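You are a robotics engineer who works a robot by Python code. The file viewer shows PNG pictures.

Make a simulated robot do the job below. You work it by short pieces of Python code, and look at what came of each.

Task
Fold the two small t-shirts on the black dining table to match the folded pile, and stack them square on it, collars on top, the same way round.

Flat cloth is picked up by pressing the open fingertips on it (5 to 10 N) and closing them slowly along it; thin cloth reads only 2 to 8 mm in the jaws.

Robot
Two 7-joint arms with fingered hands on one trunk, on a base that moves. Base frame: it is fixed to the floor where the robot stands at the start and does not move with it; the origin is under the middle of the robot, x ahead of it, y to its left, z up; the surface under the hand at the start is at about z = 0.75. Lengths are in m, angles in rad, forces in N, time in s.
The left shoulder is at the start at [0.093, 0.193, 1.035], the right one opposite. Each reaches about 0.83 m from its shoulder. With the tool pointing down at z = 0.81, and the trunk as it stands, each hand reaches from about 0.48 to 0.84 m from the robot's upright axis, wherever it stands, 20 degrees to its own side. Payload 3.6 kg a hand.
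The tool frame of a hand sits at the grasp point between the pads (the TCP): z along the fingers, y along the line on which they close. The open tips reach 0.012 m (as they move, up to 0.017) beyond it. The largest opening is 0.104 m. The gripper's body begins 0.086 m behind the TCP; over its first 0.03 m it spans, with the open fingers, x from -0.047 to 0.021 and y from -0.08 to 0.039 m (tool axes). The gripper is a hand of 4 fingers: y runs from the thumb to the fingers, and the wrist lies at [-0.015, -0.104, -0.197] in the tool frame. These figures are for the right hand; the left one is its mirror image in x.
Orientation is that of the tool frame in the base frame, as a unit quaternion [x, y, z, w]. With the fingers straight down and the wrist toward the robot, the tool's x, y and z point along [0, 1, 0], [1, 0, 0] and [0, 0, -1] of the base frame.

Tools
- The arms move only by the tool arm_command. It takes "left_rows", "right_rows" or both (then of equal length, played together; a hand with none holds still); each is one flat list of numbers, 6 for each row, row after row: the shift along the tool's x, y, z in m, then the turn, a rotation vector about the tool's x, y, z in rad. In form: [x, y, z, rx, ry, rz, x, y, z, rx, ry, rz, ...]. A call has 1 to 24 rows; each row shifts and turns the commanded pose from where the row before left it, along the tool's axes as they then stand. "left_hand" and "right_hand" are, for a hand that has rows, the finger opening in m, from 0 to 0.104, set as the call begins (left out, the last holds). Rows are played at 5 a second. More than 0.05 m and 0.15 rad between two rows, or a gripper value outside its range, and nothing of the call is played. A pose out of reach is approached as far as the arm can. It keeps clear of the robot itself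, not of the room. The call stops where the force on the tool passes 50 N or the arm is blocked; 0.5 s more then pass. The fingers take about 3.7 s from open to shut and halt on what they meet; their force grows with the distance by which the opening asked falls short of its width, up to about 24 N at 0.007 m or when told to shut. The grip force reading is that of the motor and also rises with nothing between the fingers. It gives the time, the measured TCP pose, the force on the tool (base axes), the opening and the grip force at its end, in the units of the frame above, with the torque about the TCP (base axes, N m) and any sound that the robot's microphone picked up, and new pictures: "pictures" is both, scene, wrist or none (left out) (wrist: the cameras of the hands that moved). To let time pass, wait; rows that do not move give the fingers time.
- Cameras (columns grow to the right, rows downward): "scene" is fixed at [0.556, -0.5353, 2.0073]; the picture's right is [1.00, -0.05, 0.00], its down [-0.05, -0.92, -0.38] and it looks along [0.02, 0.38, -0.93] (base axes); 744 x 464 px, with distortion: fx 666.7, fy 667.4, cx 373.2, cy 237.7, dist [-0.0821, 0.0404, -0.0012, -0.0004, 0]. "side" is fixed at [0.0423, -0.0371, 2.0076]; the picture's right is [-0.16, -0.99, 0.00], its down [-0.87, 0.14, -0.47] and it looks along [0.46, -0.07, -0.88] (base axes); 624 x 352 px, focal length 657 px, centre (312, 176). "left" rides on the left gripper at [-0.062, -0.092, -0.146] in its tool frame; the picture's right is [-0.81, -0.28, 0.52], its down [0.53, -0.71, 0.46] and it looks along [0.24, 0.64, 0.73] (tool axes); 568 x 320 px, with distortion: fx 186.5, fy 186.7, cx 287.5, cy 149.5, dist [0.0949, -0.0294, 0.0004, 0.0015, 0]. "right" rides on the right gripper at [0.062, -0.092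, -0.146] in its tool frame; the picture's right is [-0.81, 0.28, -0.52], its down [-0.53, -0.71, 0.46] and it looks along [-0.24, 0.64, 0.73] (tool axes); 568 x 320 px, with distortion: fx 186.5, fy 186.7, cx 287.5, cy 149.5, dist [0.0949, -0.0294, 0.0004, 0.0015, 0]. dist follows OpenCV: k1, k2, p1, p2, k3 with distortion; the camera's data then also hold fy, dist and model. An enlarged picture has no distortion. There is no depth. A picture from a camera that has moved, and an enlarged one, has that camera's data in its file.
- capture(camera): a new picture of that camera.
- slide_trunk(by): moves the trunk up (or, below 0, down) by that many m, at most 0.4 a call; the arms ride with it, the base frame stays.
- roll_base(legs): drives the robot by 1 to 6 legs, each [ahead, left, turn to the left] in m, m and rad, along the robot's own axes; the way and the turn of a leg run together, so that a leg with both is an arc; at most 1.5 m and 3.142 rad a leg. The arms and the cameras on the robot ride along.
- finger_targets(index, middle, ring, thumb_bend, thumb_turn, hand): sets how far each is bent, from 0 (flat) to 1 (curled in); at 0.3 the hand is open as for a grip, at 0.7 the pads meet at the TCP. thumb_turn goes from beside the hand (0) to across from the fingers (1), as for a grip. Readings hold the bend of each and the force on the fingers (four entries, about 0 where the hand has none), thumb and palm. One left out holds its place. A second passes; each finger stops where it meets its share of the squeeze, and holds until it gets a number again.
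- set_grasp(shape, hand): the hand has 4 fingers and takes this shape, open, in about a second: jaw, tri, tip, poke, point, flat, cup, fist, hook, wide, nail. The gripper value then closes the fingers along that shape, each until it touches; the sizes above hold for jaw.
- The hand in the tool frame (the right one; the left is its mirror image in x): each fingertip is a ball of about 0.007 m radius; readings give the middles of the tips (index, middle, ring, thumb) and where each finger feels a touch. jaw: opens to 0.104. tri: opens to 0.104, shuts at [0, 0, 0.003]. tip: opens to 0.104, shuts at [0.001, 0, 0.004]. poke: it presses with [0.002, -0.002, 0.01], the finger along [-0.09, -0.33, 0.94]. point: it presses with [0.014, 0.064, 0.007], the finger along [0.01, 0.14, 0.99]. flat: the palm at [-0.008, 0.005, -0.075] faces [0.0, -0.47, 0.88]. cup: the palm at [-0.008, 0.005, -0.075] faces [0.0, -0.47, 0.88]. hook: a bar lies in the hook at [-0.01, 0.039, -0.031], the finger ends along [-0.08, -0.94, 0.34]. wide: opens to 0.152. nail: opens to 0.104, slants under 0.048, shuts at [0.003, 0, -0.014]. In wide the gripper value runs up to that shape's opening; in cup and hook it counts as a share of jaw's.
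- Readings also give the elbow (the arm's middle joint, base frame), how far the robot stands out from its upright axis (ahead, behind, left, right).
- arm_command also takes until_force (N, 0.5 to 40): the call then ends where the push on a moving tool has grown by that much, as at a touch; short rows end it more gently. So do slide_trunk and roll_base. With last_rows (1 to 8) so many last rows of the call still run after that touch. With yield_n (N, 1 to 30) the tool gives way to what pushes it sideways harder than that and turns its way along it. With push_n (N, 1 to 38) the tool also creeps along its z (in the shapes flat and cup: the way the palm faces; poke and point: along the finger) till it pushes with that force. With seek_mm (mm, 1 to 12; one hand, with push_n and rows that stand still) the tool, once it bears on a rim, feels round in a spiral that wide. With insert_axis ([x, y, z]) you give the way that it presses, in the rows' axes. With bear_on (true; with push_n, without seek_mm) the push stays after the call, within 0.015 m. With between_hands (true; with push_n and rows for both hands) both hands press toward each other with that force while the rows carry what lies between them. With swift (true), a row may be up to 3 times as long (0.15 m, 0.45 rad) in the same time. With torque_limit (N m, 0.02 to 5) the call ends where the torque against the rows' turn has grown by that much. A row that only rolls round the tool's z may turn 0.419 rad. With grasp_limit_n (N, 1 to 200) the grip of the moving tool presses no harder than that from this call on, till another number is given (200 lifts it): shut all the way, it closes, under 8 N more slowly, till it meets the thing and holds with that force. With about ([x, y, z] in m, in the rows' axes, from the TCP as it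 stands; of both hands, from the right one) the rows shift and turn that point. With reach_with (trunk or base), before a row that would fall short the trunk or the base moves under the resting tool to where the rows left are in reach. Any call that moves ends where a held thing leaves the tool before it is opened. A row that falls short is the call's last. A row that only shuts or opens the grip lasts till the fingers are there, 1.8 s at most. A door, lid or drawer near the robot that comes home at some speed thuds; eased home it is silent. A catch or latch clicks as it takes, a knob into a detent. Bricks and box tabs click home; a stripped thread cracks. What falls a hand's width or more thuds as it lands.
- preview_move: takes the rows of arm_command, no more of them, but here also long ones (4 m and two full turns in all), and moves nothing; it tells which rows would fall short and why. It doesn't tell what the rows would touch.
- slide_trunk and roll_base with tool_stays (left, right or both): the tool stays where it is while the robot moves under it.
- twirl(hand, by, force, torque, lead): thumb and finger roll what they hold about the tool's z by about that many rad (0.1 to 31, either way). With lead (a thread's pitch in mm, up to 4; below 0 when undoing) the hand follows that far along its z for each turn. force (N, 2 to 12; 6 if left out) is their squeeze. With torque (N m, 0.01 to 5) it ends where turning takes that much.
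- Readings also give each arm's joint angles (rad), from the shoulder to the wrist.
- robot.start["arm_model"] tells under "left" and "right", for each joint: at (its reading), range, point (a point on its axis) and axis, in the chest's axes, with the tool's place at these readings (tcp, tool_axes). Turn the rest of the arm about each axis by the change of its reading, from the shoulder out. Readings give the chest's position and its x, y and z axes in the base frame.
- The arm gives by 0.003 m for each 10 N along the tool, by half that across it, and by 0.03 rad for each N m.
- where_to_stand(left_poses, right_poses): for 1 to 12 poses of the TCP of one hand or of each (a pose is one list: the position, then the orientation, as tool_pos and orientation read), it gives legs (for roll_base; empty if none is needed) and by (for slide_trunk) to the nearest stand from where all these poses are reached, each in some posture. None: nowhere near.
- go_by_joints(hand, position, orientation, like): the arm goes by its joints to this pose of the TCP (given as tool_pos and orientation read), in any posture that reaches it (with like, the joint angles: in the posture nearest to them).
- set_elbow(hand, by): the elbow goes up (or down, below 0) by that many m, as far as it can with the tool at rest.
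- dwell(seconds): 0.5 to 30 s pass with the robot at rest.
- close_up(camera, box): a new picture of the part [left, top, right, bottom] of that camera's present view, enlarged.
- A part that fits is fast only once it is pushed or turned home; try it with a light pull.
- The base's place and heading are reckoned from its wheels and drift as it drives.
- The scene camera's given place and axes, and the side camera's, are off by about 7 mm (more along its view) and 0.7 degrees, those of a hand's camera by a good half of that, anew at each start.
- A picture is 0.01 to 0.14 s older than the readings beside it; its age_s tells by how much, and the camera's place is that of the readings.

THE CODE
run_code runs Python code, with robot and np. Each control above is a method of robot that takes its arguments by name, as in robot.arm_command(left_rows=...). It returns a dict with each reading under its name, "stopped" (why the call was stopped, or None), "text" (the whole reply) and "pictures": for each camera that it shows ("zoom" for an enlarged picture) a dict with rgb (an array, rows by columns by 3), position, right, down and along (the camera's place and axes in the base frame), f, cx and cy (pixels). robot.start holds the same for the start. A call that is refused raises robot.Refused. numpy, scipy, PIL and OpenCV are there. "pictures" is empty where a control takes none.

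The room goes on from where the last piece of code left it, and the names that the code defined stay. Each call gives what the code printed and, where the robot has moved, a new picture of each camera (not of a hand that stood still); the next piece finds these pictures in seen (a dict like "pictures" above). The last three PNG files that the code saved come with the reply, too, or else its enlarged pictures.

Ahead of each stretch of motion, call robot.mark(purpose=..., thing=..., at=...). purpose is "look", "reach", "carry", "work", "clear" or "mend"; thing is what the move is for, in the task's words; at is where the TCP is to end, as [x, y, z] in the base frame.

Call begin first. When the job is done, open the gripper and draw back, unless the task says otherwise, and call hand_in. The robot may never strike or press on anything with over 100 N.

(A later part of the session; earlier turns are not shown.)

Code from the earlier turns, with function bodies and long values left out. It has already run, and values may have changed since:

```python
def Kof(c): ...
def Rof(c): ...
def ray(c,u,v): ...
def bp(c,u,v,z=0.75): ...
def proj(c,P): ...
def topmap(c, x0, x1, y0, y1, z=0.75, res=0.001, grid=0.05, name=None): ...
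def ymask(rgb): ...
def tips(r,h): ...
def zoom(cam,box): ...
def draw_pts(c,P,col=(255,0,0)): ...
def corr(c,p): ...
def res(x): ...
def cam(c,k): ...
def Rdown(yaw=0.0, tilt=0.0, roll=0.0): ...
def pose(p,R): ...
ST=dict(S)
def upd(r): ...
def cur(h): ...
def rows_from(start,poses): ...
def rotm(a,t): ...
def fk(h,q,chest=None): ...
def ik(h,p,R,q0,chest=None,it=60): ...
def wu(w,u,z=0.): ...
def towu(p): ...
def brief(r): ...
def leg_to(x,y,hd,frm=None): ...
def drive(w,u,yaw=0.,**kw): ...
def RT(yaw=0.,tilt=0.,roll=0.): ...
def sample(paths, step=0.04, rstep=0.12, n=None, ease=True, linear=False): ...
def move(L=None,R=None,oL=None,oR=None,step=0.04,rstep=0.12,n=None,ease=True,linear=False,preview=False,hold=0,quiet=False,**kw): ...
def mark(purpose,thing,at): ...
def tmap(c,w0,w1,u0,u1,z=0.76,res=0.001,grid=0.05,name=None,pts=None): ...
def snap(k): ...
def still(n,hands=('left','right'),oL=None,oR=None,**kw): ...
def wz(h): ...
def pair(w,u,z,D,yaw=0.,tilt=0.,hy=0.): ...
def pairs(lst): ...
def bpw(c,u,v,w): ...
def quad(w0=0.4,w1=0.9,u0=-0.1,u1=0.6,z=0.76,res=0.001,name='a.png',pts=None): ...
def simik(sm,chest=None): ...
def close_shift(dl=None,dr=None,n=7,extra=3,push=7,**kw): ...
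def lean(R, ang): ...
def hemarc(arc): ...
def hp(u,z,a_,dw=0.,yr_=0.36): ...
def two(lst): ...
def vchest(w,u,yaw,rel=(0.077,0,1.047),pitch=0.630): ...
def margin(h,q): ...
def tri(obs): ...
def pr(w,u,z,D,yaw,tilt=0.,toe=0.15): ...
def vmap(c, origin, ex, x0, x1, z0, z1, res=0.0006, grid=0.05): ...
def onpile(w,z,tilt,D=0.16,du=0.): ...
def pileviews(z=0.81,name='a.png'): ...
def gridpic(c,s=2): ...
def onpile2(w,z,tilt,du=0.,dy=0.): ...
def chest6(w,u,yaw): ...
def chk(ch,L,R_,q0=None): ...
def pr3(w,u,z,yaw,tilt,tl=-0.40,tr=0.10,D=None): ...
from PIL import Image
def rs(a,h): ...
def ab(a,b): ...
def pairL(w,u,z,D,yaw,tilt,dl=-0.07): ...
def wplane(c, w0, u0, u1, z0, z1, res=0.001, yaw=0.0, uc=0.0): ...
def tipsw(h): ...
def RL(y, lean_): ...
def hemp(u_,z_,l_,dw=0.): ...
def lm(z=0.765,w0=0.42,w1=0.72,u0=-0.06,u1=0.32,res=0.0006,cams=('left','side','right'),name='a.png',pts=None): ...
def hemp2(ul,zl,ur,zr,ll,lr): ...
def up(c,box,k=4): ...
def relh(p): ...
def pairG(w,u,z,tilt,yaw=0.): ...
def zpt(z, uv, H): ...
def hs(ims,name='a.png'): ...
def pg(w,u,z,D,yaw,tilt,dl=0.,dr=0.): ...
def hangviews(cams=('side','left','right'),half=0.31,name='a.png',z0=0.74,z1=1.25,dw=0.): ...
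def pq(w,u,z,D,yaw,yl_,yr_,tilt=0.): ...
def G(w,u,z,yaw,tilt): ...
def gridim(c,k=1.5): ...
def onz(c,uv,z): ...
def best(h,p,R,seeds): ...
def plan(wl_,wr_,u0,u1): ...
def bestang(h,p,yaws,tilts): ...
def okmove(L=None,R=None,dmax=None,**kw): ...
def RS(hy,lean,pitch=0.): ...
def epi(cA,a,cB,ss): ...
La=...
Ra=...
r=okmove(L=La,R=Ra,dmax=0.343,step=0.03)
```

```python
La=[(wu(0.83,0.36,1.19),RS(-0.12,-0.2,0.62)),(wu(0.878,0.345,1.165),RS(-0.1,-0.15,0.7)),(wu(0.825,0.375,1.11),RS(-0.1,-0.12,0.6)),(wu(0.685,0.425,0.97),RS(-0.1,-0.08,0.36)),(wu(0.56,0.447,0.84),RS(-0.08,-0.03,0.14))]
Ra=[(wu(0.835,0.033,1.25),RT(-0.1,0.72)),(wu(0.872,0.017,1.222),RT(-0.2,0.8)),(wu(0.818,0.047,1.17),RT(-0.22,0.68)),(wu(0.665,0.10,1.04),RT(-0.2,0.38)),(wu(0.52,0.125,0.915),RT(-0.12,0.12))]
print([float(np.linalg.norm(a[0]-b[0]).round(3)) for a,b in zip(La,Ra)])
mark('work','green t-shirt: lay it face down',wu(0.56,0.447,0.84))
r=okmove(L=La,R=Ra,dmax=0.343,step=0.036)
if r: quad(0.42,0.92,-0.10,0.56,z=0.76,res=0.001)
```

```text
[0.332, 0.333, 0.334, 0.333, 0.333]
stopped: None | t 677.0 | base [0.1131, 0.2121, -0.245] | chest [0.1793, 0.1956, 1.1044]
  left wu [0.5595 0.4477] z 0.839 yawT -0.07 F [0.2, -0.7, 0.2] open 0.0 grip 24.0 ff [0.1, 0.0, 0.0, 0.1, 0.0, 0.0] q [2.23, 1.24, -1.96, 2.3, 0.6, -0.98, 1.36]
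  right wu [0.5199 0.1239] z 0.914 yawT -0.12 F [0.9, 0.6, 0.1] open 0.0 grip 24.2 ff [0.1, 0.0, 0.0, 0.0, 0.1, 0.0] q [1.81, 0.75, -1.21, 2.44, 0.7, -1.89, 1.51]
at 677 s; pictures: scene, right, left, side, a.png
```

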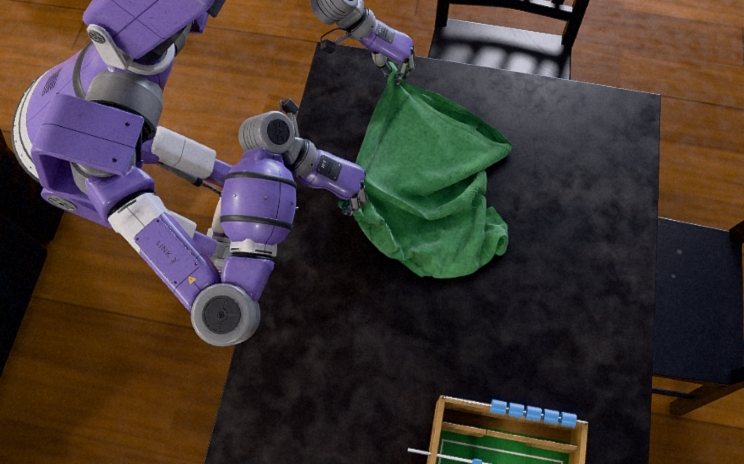

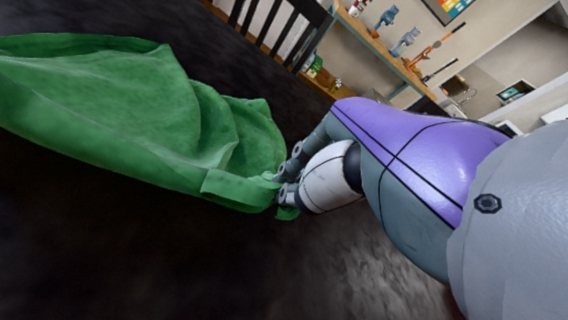

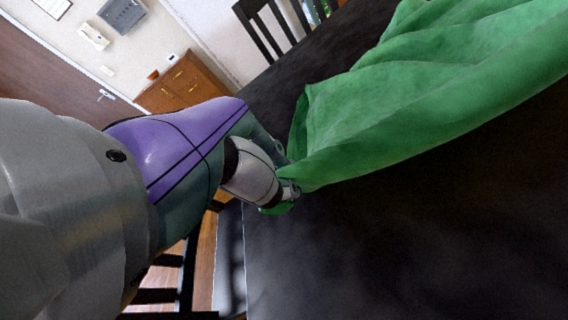

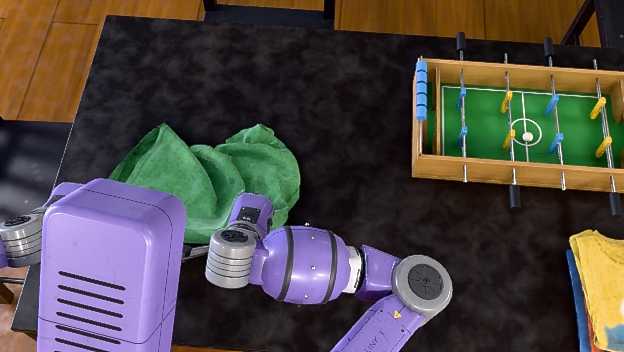

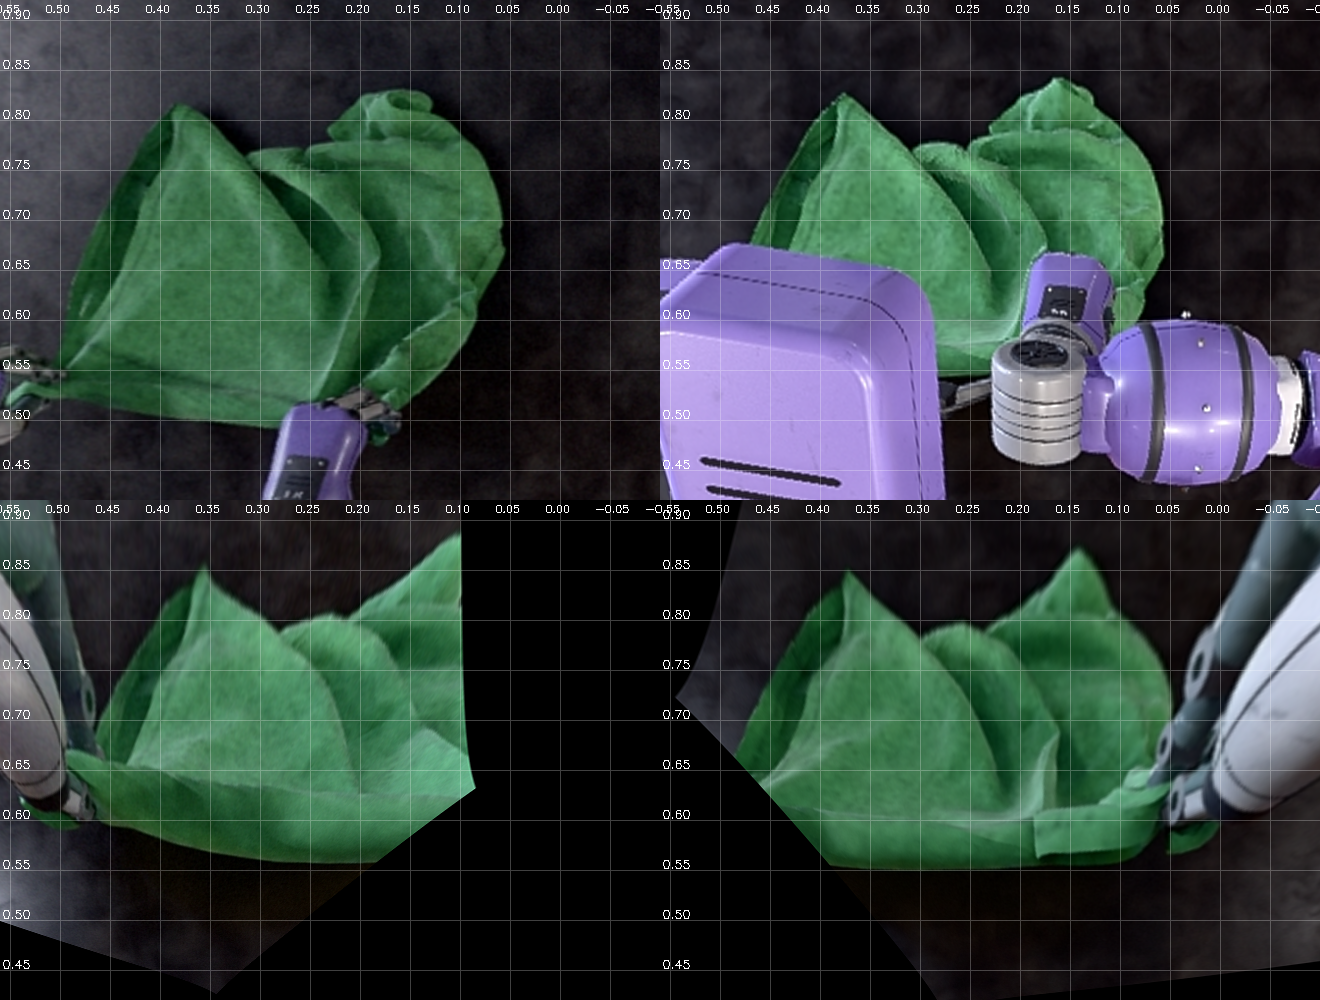

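```python
zsc=cam(zoom('scene',[330,55,530,290]),'scene')
Image.fromarray(tmap(zsc,0.46,0.88,0.0,0.56,z=0.765,res=0.0004,grid=0.05)).save('a.png')
zsd=cam(zoom('side',[100,110,320,250]),'side')
Image.fromarray(rs(zsd['rgb'],850)).save('b.png')
```

```text
at 677 s; pictures: a.png, b.png
```

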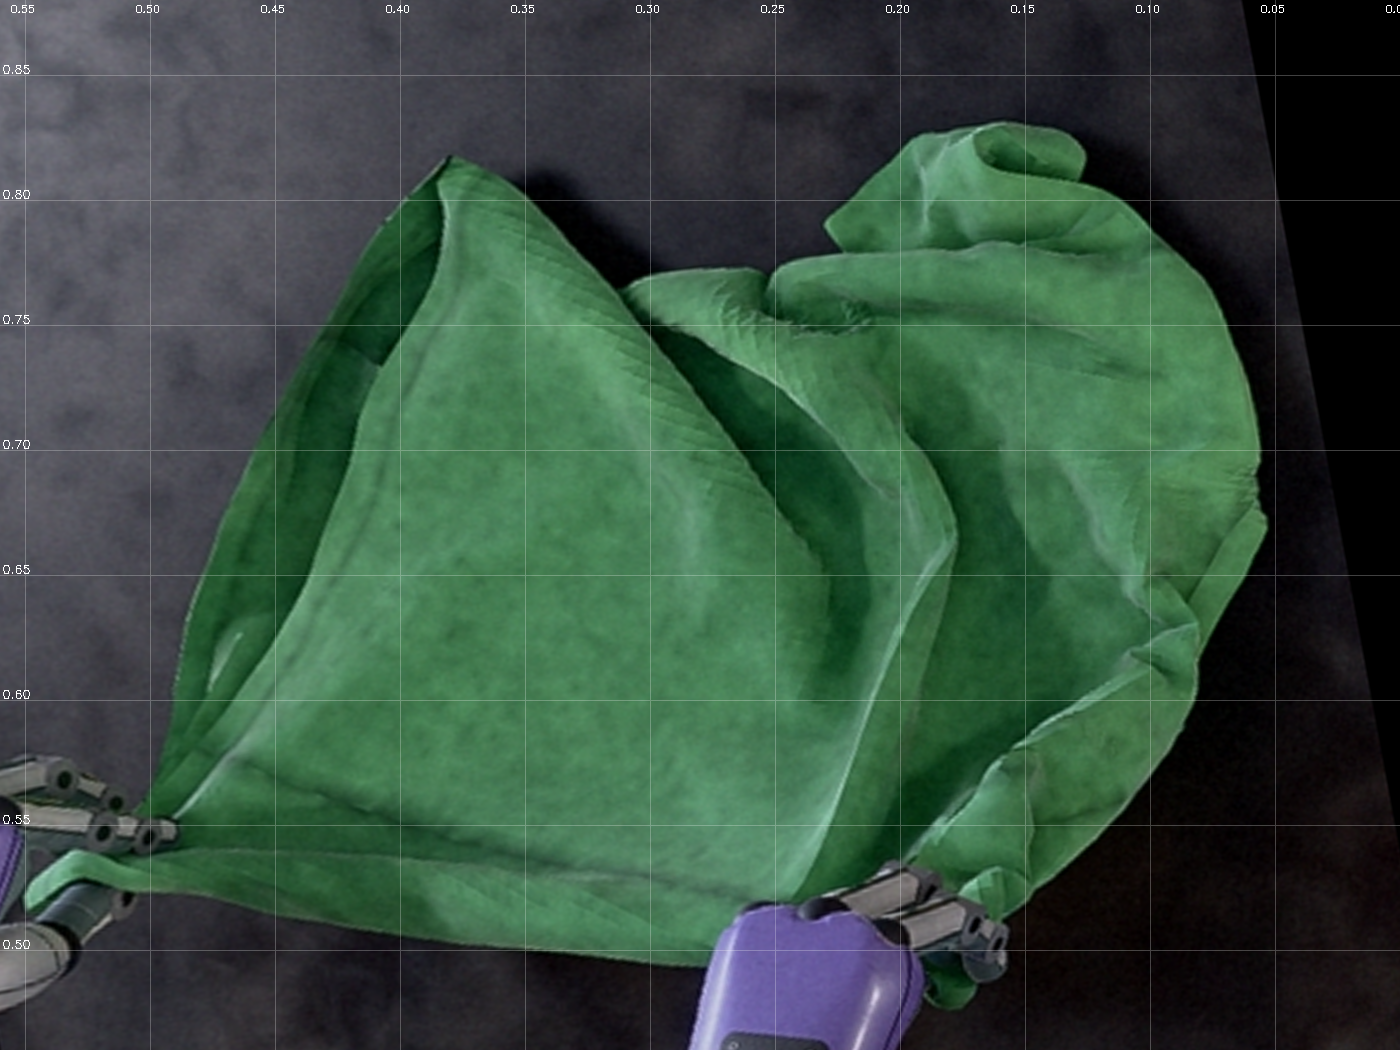

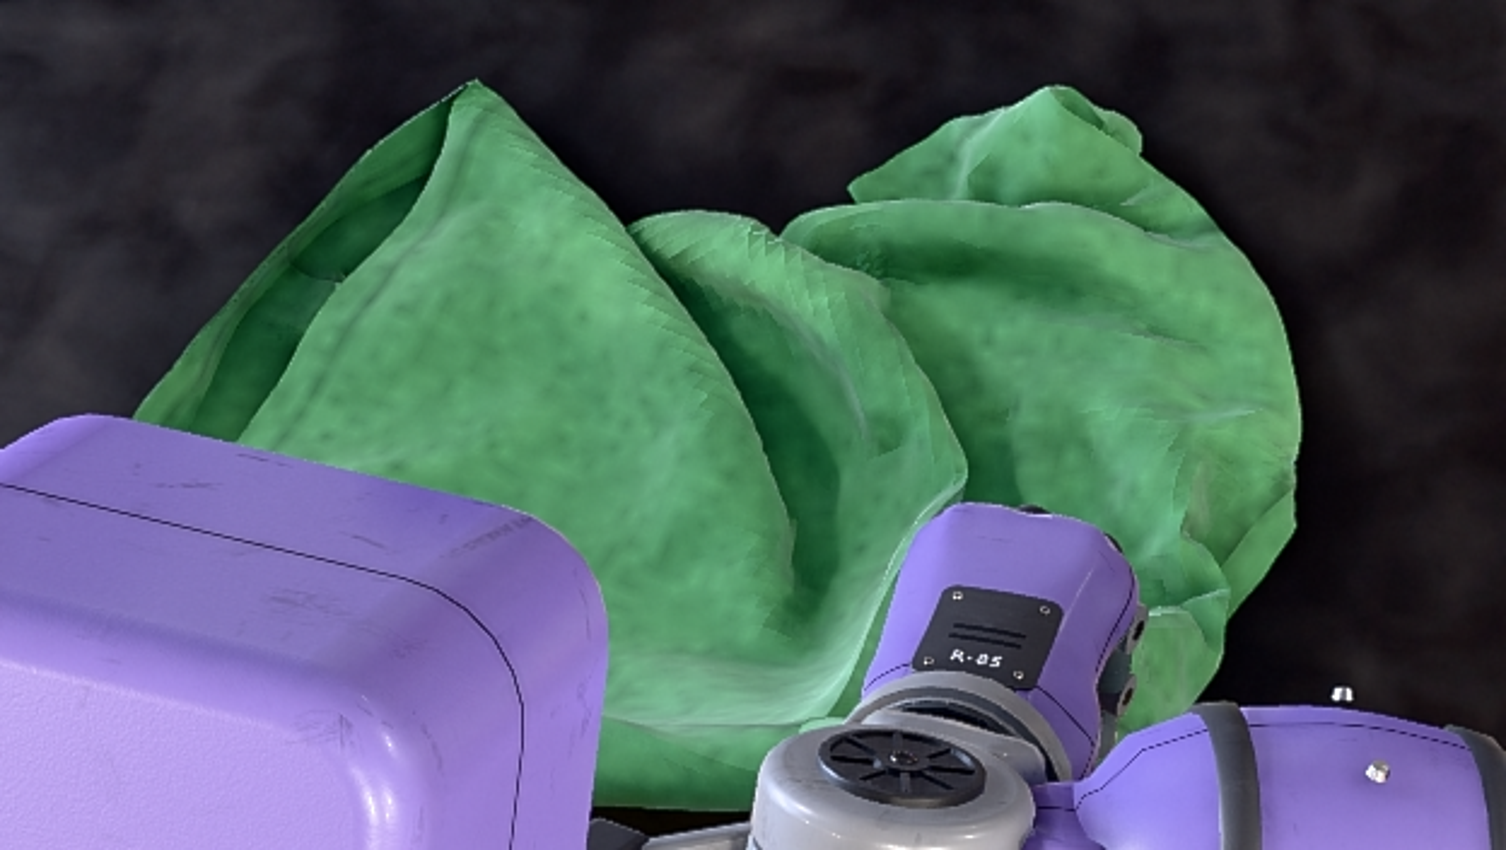

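```python
La=[(wu(0.515,0.44,0.785),RT(-0.1,0.03))]; Ra=[(wu(0.478,0.11,0.80),RT(0.2,0.0))]
mark('mend','green t-shirt: set the near side down',wu(0.478,0.11,0.80))
r=okmove(L=La,R=Ra,dmax=0.343,step=0.025)
if r:
    r=okmove(L=[(wu(0.497,0.442,0.785),RT(-0.15,0.0))],R=[(wu(0.468,0.10,0.80),RT(0.3,0.0))],oL=0.034,oR=0.042,n=6,ease=False,quiet=True)
    r=okmove(L=[(wu(0.497,0.455,0.85),RT(-0.2,0.0)),(wu(0.62,0.48,0.90),RT(-0.3,0.05))],R=[(wu(0.47,0.085,0.865),RT(0.3,0.0)),(wu(0.62,0.04,0.91),RT(0.15,0.05))])
    quad(0.42,0.92,-0.10,0.56,z=0.76,res=0.001)
    zsc=cam(zoom('scene',[330,55,530,290]),'scene')
    Image.fromarray(tmap(zsc,0.44,0.88,0.0,0.56,z=0.76,res=0.0004,grid=0.05)).save('b.png')
```

```text
stopped: None | t 679.1 | base [0.1131, 0.2121, -0.245] | chest [0.1795, 0.1956, 1.1037]
  left wu [0.515  0.4399] z 0.7863 yawT -0.10 F [0.4, -0.7, 0.6] open 0.0 grip 23.7 ff [0.0, 0.0, 0.0, 0.0, 0.0, 0.0] q [2.17, 1.2, -2.05, 2.34, 0.55, -1.02, 1.4]
  right wu [0.4776 0.1109] z 0.8008 yawT 0.20 F [0.5, 0.6, -0.1] open 0.0 grip 24.1 ff [0.1, 0.0, 0.1, 0.0, 0.0, 0.0] q [1.57, 1.0, -1.36, 2.46, 0.55, -1.4, 1.25]
NOT RUN 7 ['right hand would fall short: row 1, 2 (row 1: joint 4 at its end (1 is at the shoulder); short by 0.006 m and 0.0 rad; another posture of the arm reaches the last pose; with reach_with the robot looks for a place from which the rows are in reach)']
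at 681 s; pictures: scene, right, left, side, a.png, b.png
```

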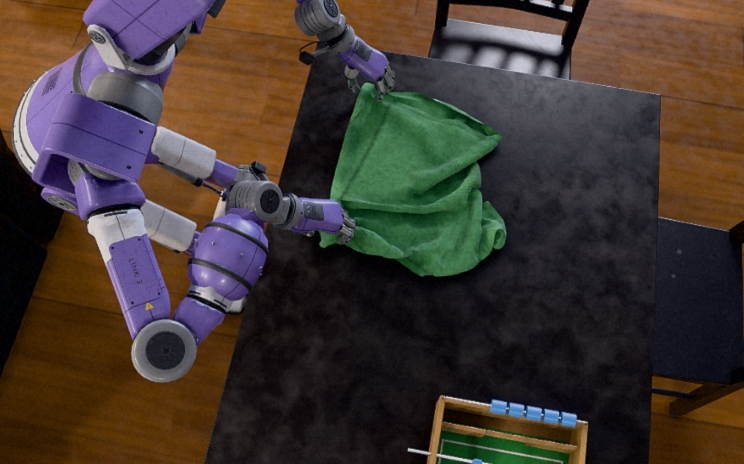

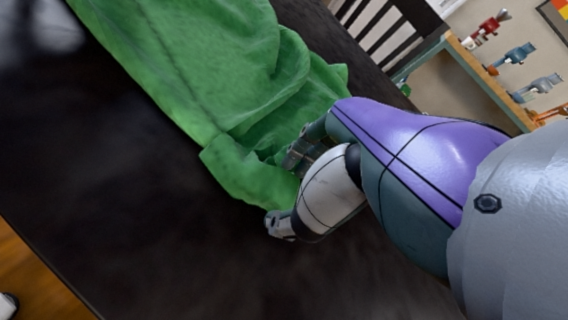

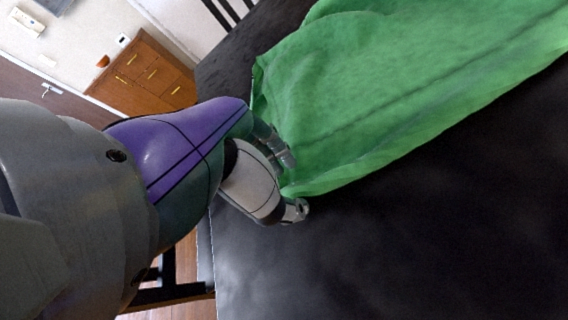

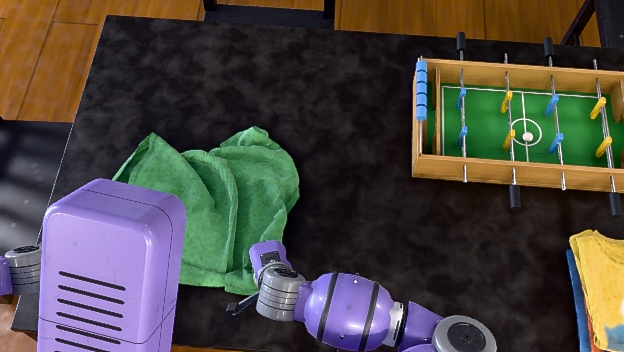

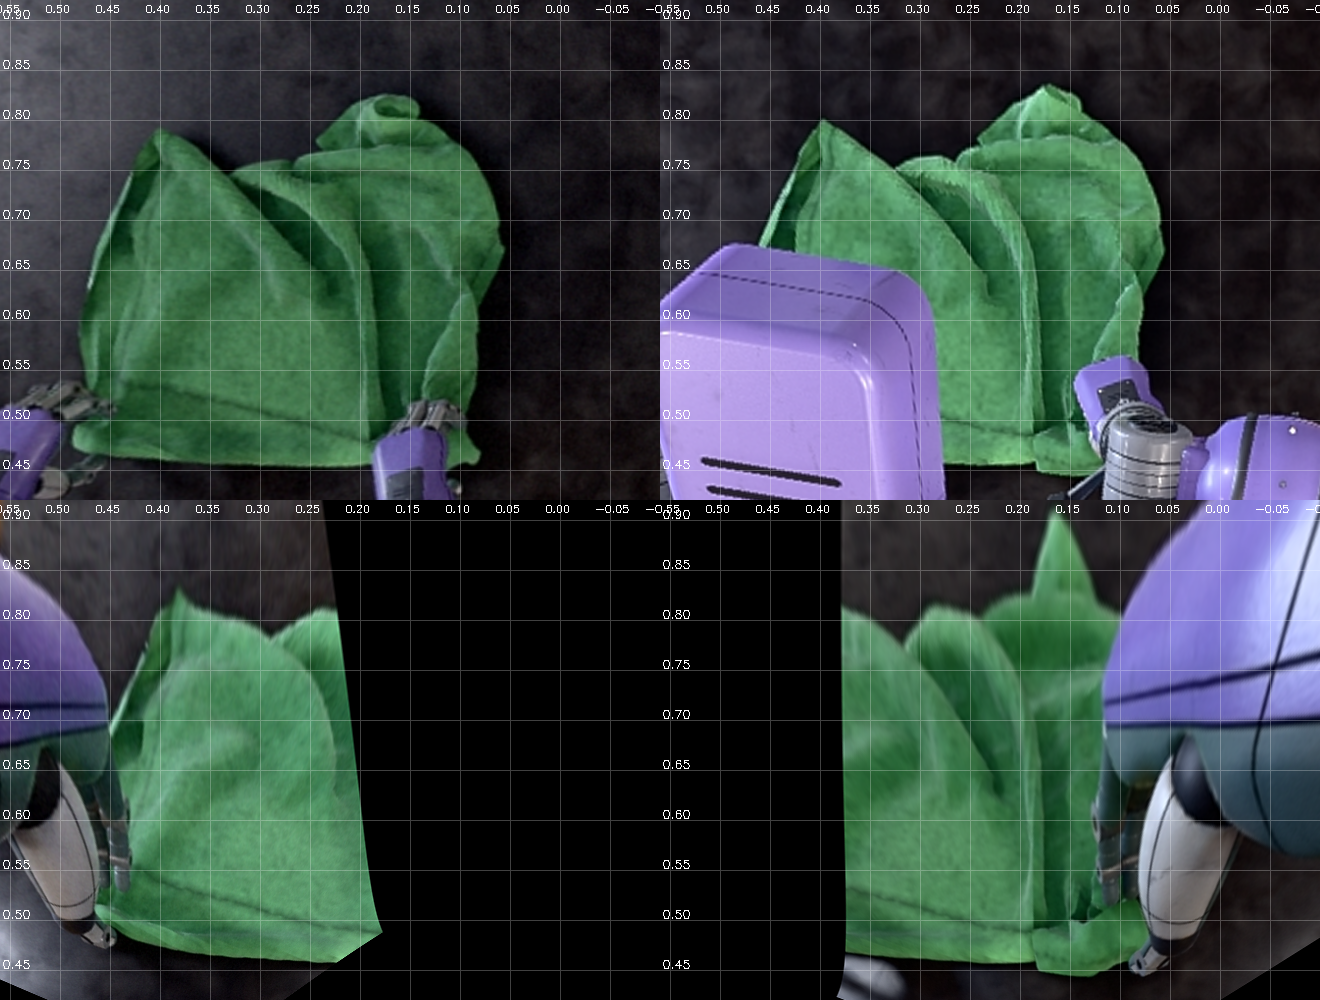

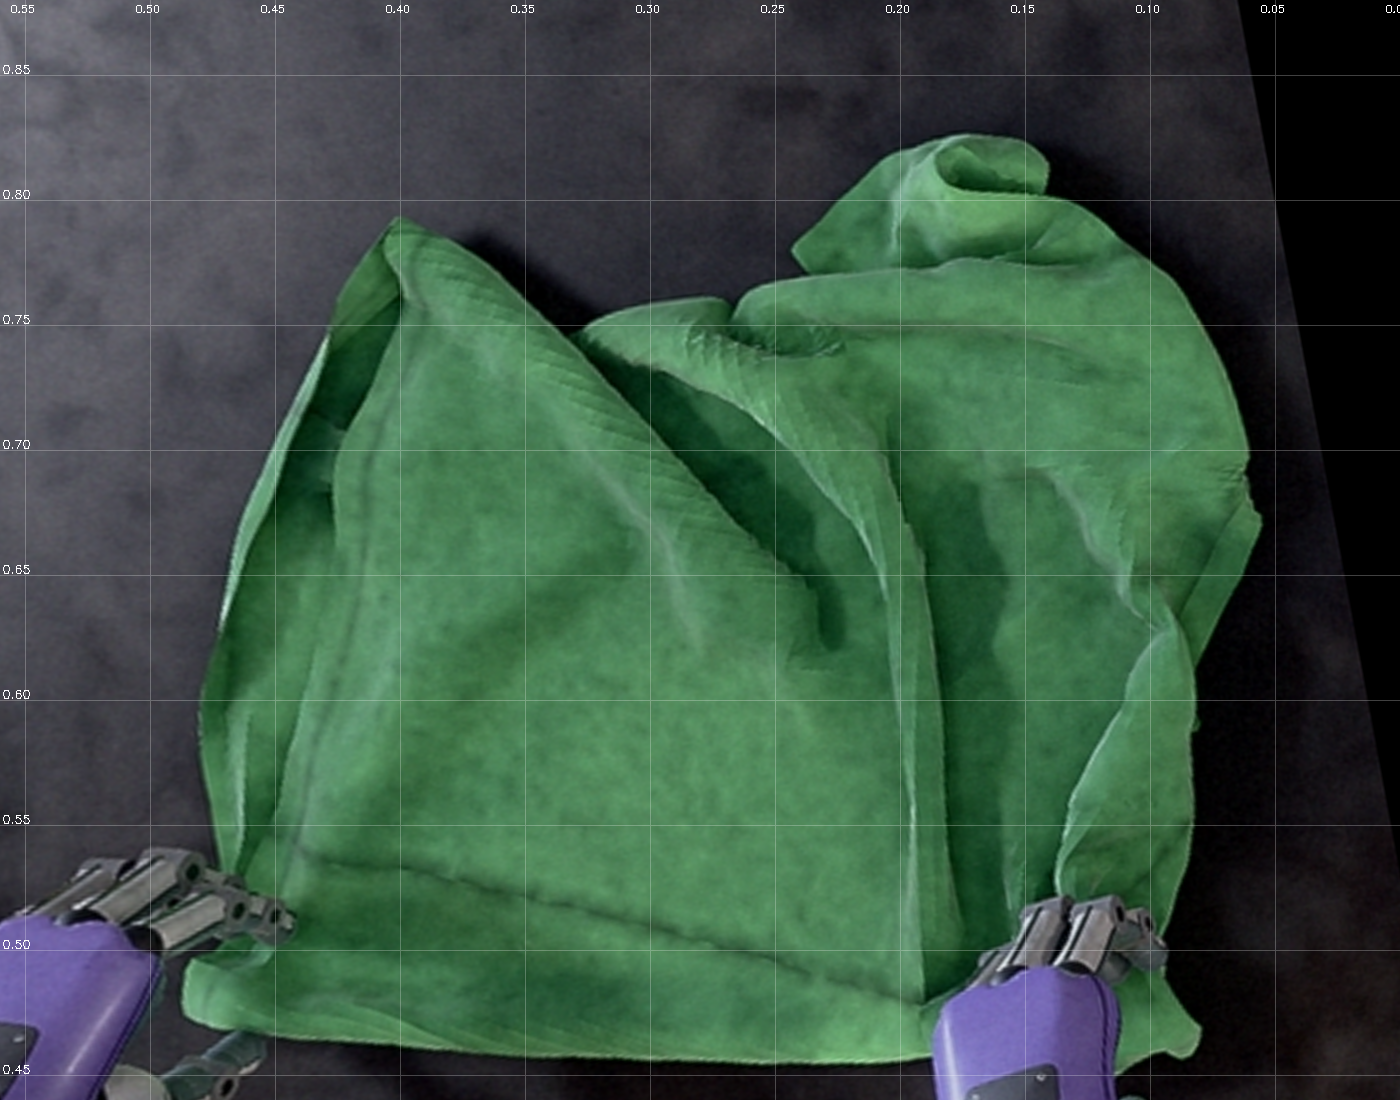

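```python
mark('mend','green t-shirt: far shoulder and far hem seam',wu(0.725,0.087,0.765))
r=okmove(L=[(wu(0.50,0.452,0.84),RT(-0.25,0.0)),(wu(0.60,0.47,0.89),RT(-1.0,0.0)),(wu(0.705,0.455,0.845),RT(-1.75,0.0))],R=[(wu(0.482,0.085,0.855),RT(0.42,0.0)),(wu(0.60,0.06,0.895),RT(0.25,0.0)),(wu(0.715,0.088,0.835),RT(0.1,0.0))],oL=0.026,oR=0.036)
if r:
    zl=cam(zoom('left',[230,110,420,280]),'left'); zsc=cam(zoom('scene',[415,75,515,160]),'scene'); zsd=cam(zoom('side',[100,120,190,190]),'side')
    Image.fromarray(gridim(zl,3)).save('a.png'); 
    Image.fromarray(np.hstack([tmap(c_,0.62,0.82,0.33,0.53,z=0.765,res=0.00032,grid=0.02) for c_ in(zl,zsc,zsd)])).save('b.png')
    Image.fromarray(np.hstack([tmap(c_,0.60,0.85,0.0,0.25,z=0.76,res=0.0004,grid=0.02) for c_ in(snap('right'),snap('scene'),snap('side'))])).save('c.png')
```

```text
NOT RUN 17 ['left hand would fall short: row 17 (row 17: the arm is stretched; short by 0.007 m and 0.035 rad; the last pose is in reach with the trunk moved by -0.05 m; with reach_with the robot looks for a place from which the rows are in reach)']
at 681 s; pictures: scene, side
```

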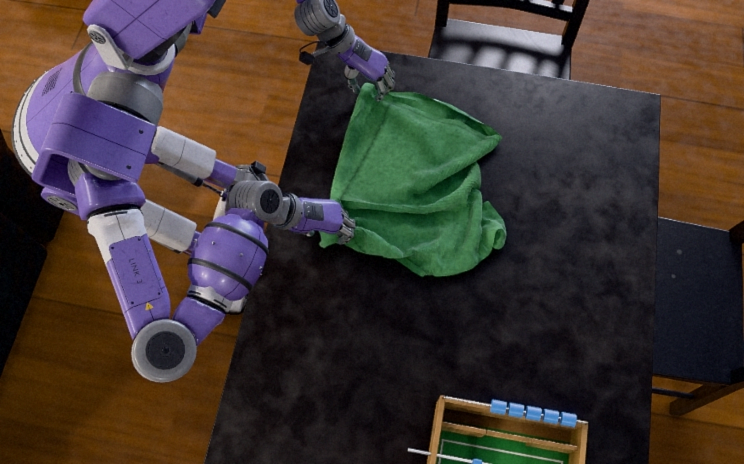

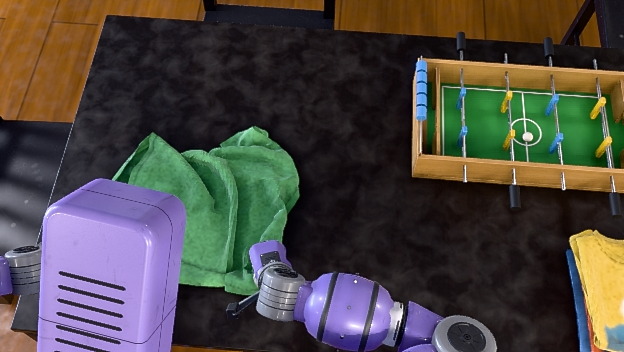

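```python
r=okmove(L=[(wu(0.50,0.452,0.84),RT(-0.25,0.0)),(wu(0.60,0.47,0.885),RT(-0.85,0.0)),(wu(0.70,0.455,0.84),RT(-1.4,0.0))],R=[(wu(0.482,0.085,0.855),RT(0.42,0.0)),(wu(0.60,0.06,0.895),RT(0.25,0.0)),(wu(0.715,0.088,0.835),RT(0.1,0.0))],oL=0.026,oR=0.036)
if r:
    zl=cam(zoom('left',[230,110,420,280]),'left'); zsc=cam(zoom('scene',[415,75,515,160]),'scene'); zsd=cam(zoom('side',[100,120,190,190]),'side')
    Image.fromarray(gridim(zl,3)).save('a.png'); 
    Image.fromarray(np.hstack([tmap(c_,0.62,0.82,0.33,0.53,z=0.765,res=0.00032,grid=0.02) for c_ in(zl,zsc,zsd)])).save('b.png')
    Image.fromarray(np.hstack([tmap(c_,0.60,0.85,0.0,0.25,z=0.76,res=0.0004,grid=0.02) for c_ in(snap('right'),snap('scene'),snap('side'))])).save('c.png')
```

```text
stopped: None | t 684.4 | base [0.113, 0.2122, -0.245] | chest [0.1794, 0.1956, 1.1041]
  left wu [0.701  0.4541] z 0.839 yawT -1.40 F [0.1, -0.5, 0.4] open 0.0259 grip 0.1 ff [0.0, 0.2, 0.0, 0.1, 0.0, 0.0] q [2.09, 0.63, -1.68, 0.83, 2.27, -1.25, -1.36]
  right wu [0.715  0.0887] z 0.8351 yawT 0.10 F [0.3, 0.3, 0.2] open 0.036 grip 0.1 ff [0.0, 0.0, 0.0, 0.1, 0.1, 0.0] q [1.82, 0.65, -1.28, 1.53, 0.86, -1.18, 0.79]
at 684 s; pictures: scene, right, left, side, a.png, b.png, c.png
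```

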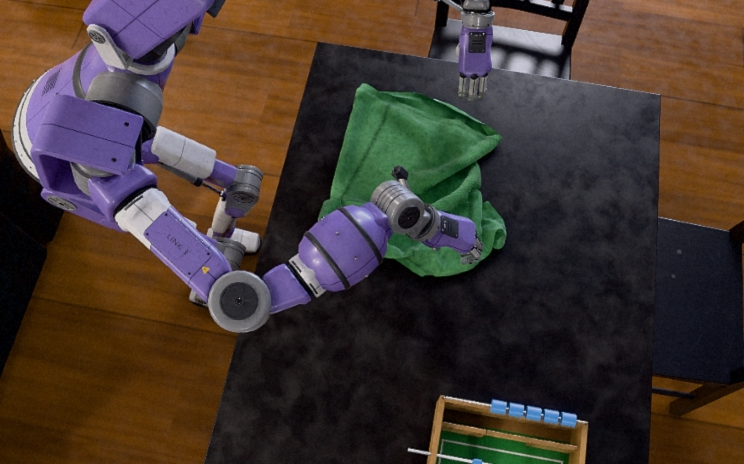

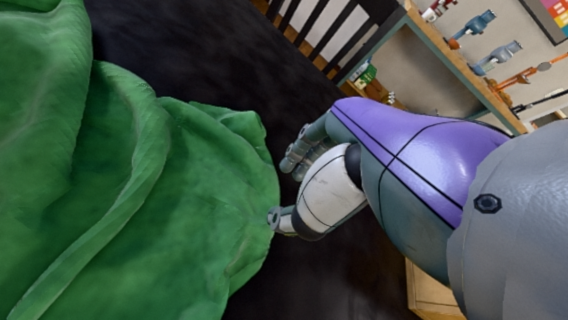

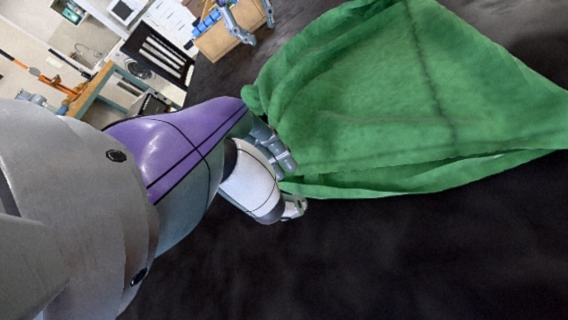

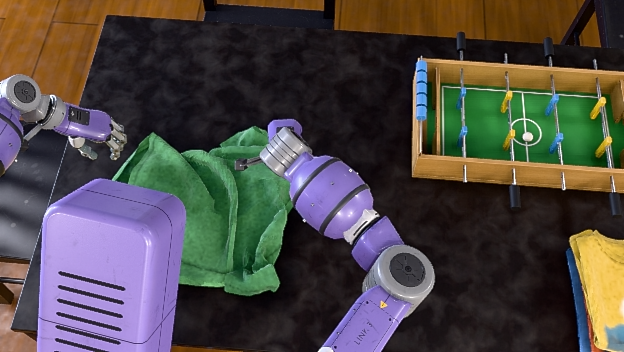

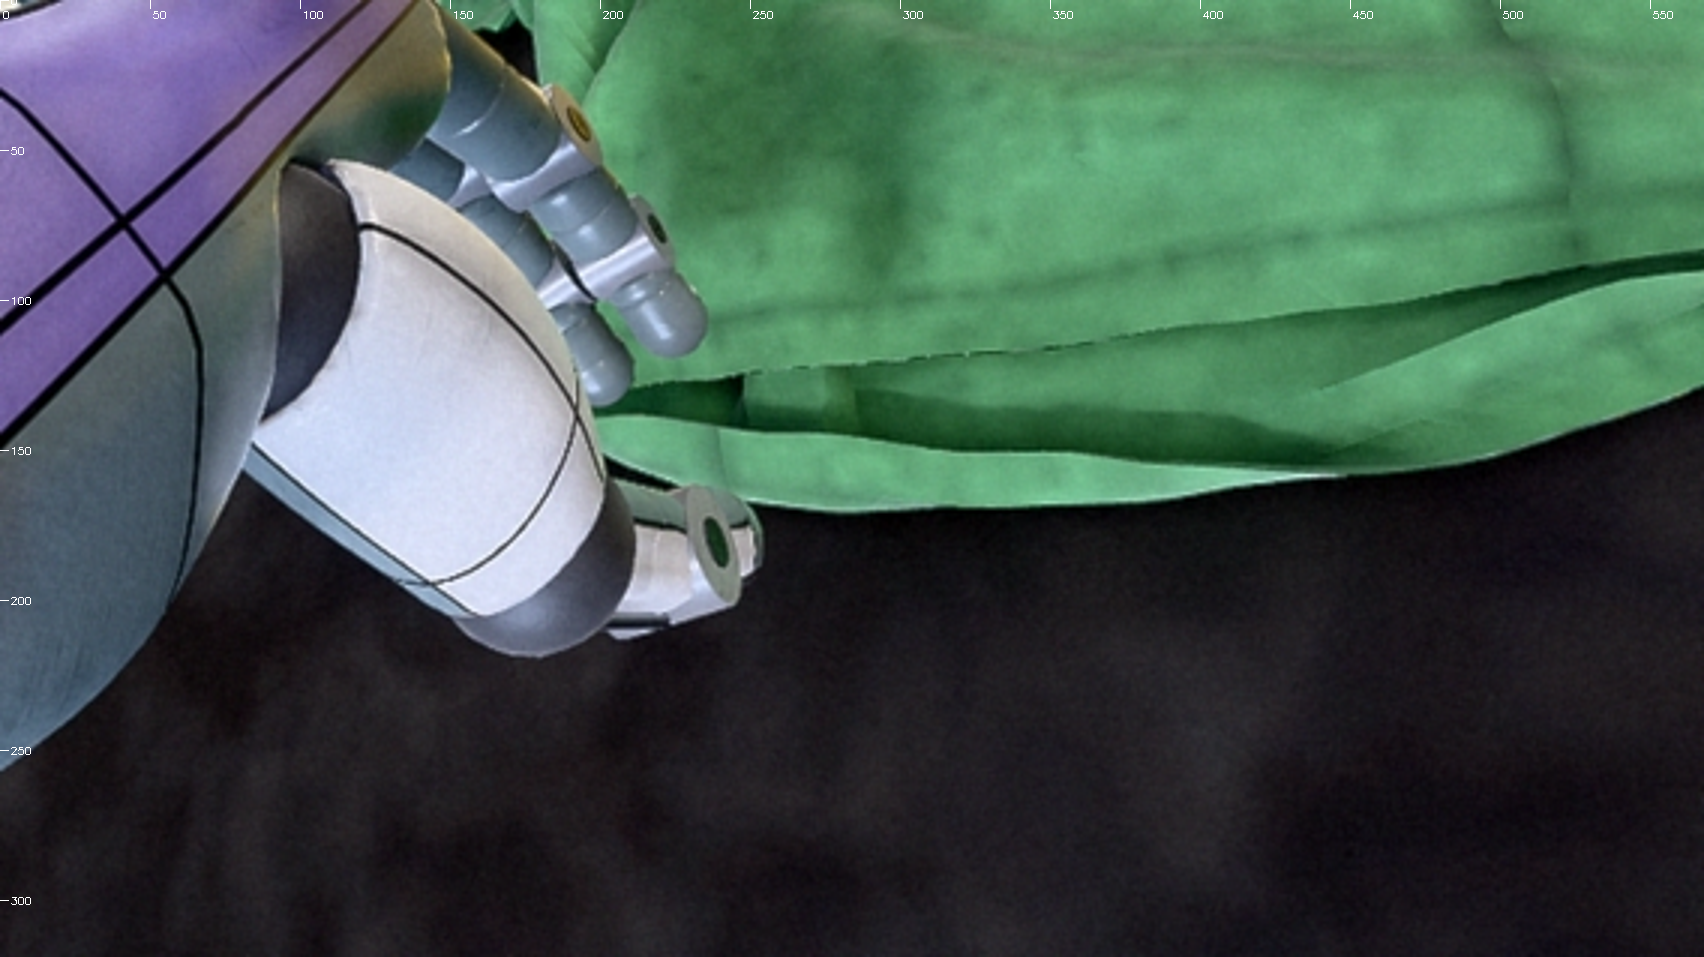

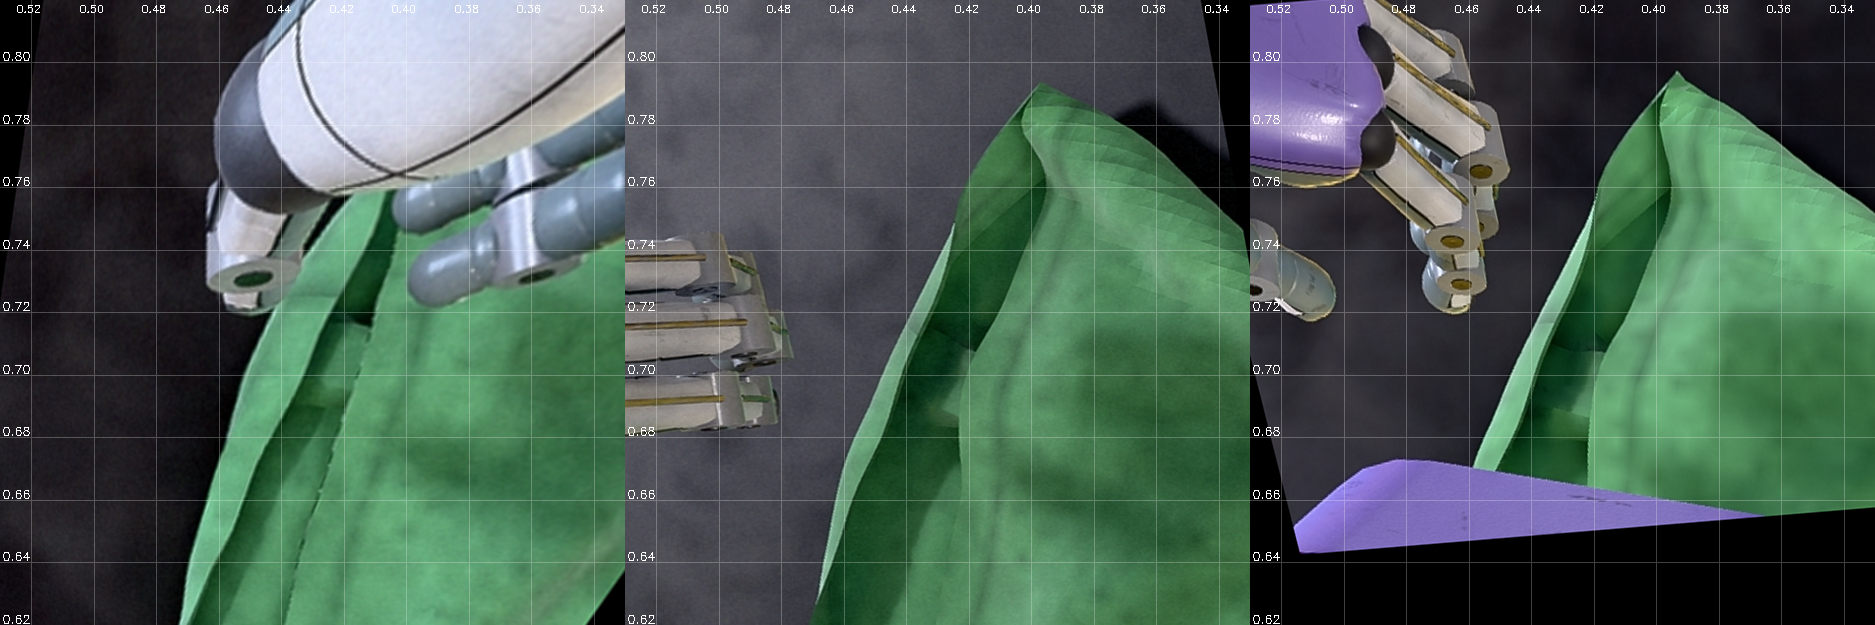

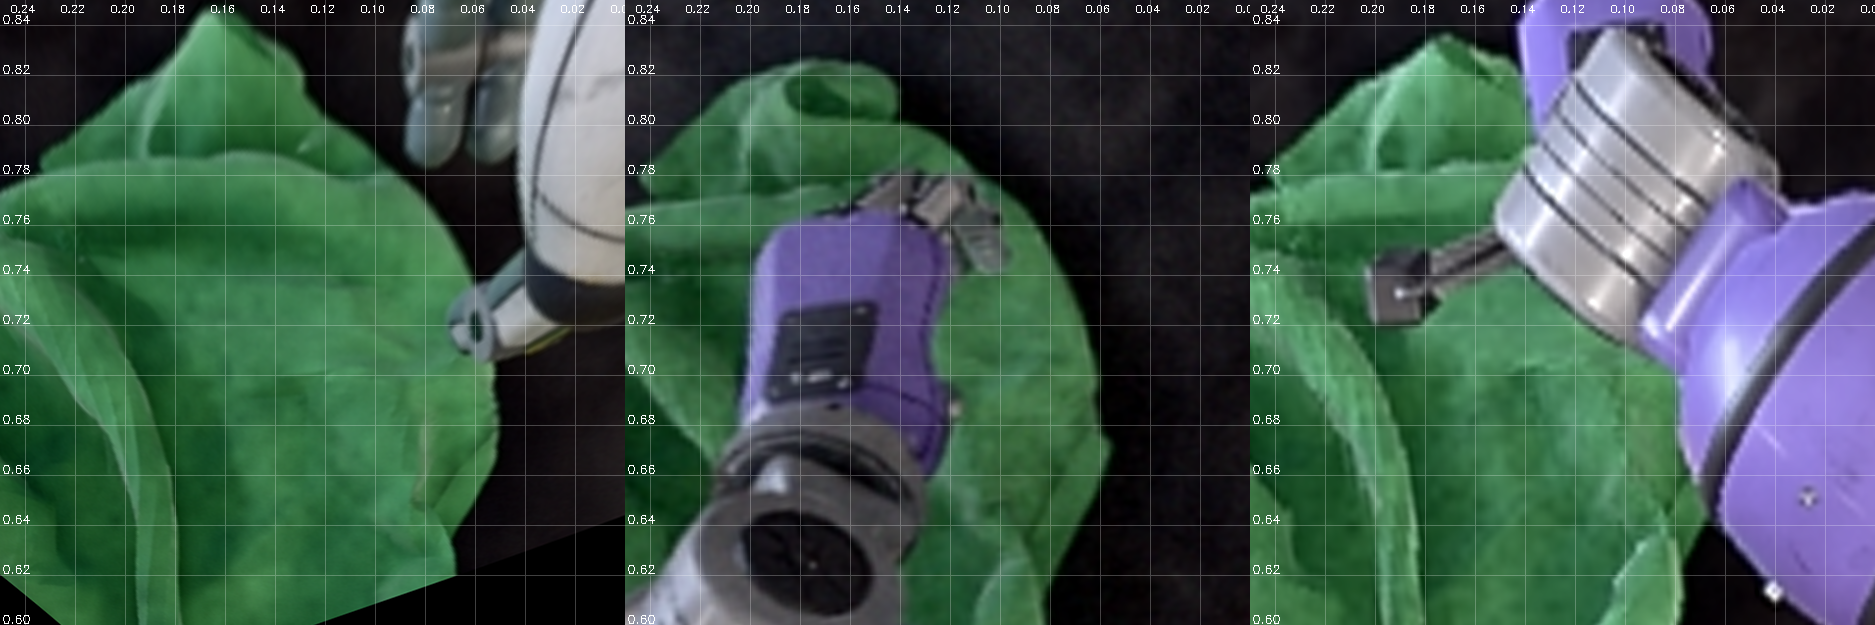

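```python
ch=chest6(0.06,0.235,0)
for y in(0.8,1.0,1.2):
    b=best('left',wu(0.713,0.4445,0.765),RT(y,0),[ST['left_joint angles'],[2.0,0.7,-1.4,1.8,0.9,-1.3,1.0]]); print(y,b and (round(b[0],2),np.round(b[1],2)))
La=[(wu(0.705,0.45,0.835),RT(-0.2,0.0)),(wu(0.713,0.4445,0.805),RT(1.1,0.0))]
Ra=[(wu(0.72,0.09,0.815),RT(0.13,0.0)),(wu(0.722,0.092,0.79),RT(0.15,0.0))]
r=okmove(L=La,R=Ra,oL=0.03,rstep=0.14)
if r:
    print(tipsw('left'),tipsw('right'))
    zl=cam(zoom('left',[210,120,400,280]),'left'); zsd=cam(zoom('side',[100,120,190,190]),'side')
    Image.fromarray(gridim(zl,3)).save('a.png')
    Image.fromarray(np.hstack([tmap(c_,0.62,0.82,0.33,0.53,z=0.772,res=0.00032,grid=0.02,pts=[t[:2] for t in tipsw('left')]) for c_ in(zl,zsd)])).save('b.png')
```

```text
0.8 (np.float64(0.59), array([ 1.94,  0.55, -1.65,  1.34,  0.78, -1.42,  1.75]))
1.0 (np.float64(0.5), array([ 1.96,  0.47, -1.69,  1.25,  0.85, -1.51,  1.9 ]))
1.2 (np.float64(0.43), array([ 1.99,  0.39, -1.73,  1.12,  0.94, -1.57,  2.03]))
stopped: None | t 688.9 | base [0.1131, 0.2121, -0.245] | chest [0.1794, 0.1957, 1.1043]
  left wu [0.7129 0.4448] z 0.8058 yawT 1.11 F [0.2, -0.2, 0.6] open 0.0294 grip 0.1 ff [0.0, 0.0, 0.1, 0.0, 0.0, 0.1] q [2.25, 0.42, -2.07, 1.26, 1.2, -1.43, 2.06]
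  right wu [0.7218 0.0932] z 0.7895 yawT 0.15 F [0.5, 0.5, 0.4] open 0.036 grip 0.0 ff [0.0, 0.0, 0.0, 0.0, 0.0, 0.1] q [1.77, 0.62, -1.32, 1.44, 0.84, -1.05, 0.75]
[[0.728, 0.462, 0.802], [0.713, 0.47, 0.802], [0.699, 0.478, 0.805], [0.702, 0.425, 0.803]] [[0.745, 0.103, 0.785], [0.748, 0.086, 0.785], [0.751, 0.069, 0.79], [0.696, 0.089, 0.786]]
at 689 s; pictures: scene, right, left, side, a.png, b.png
```

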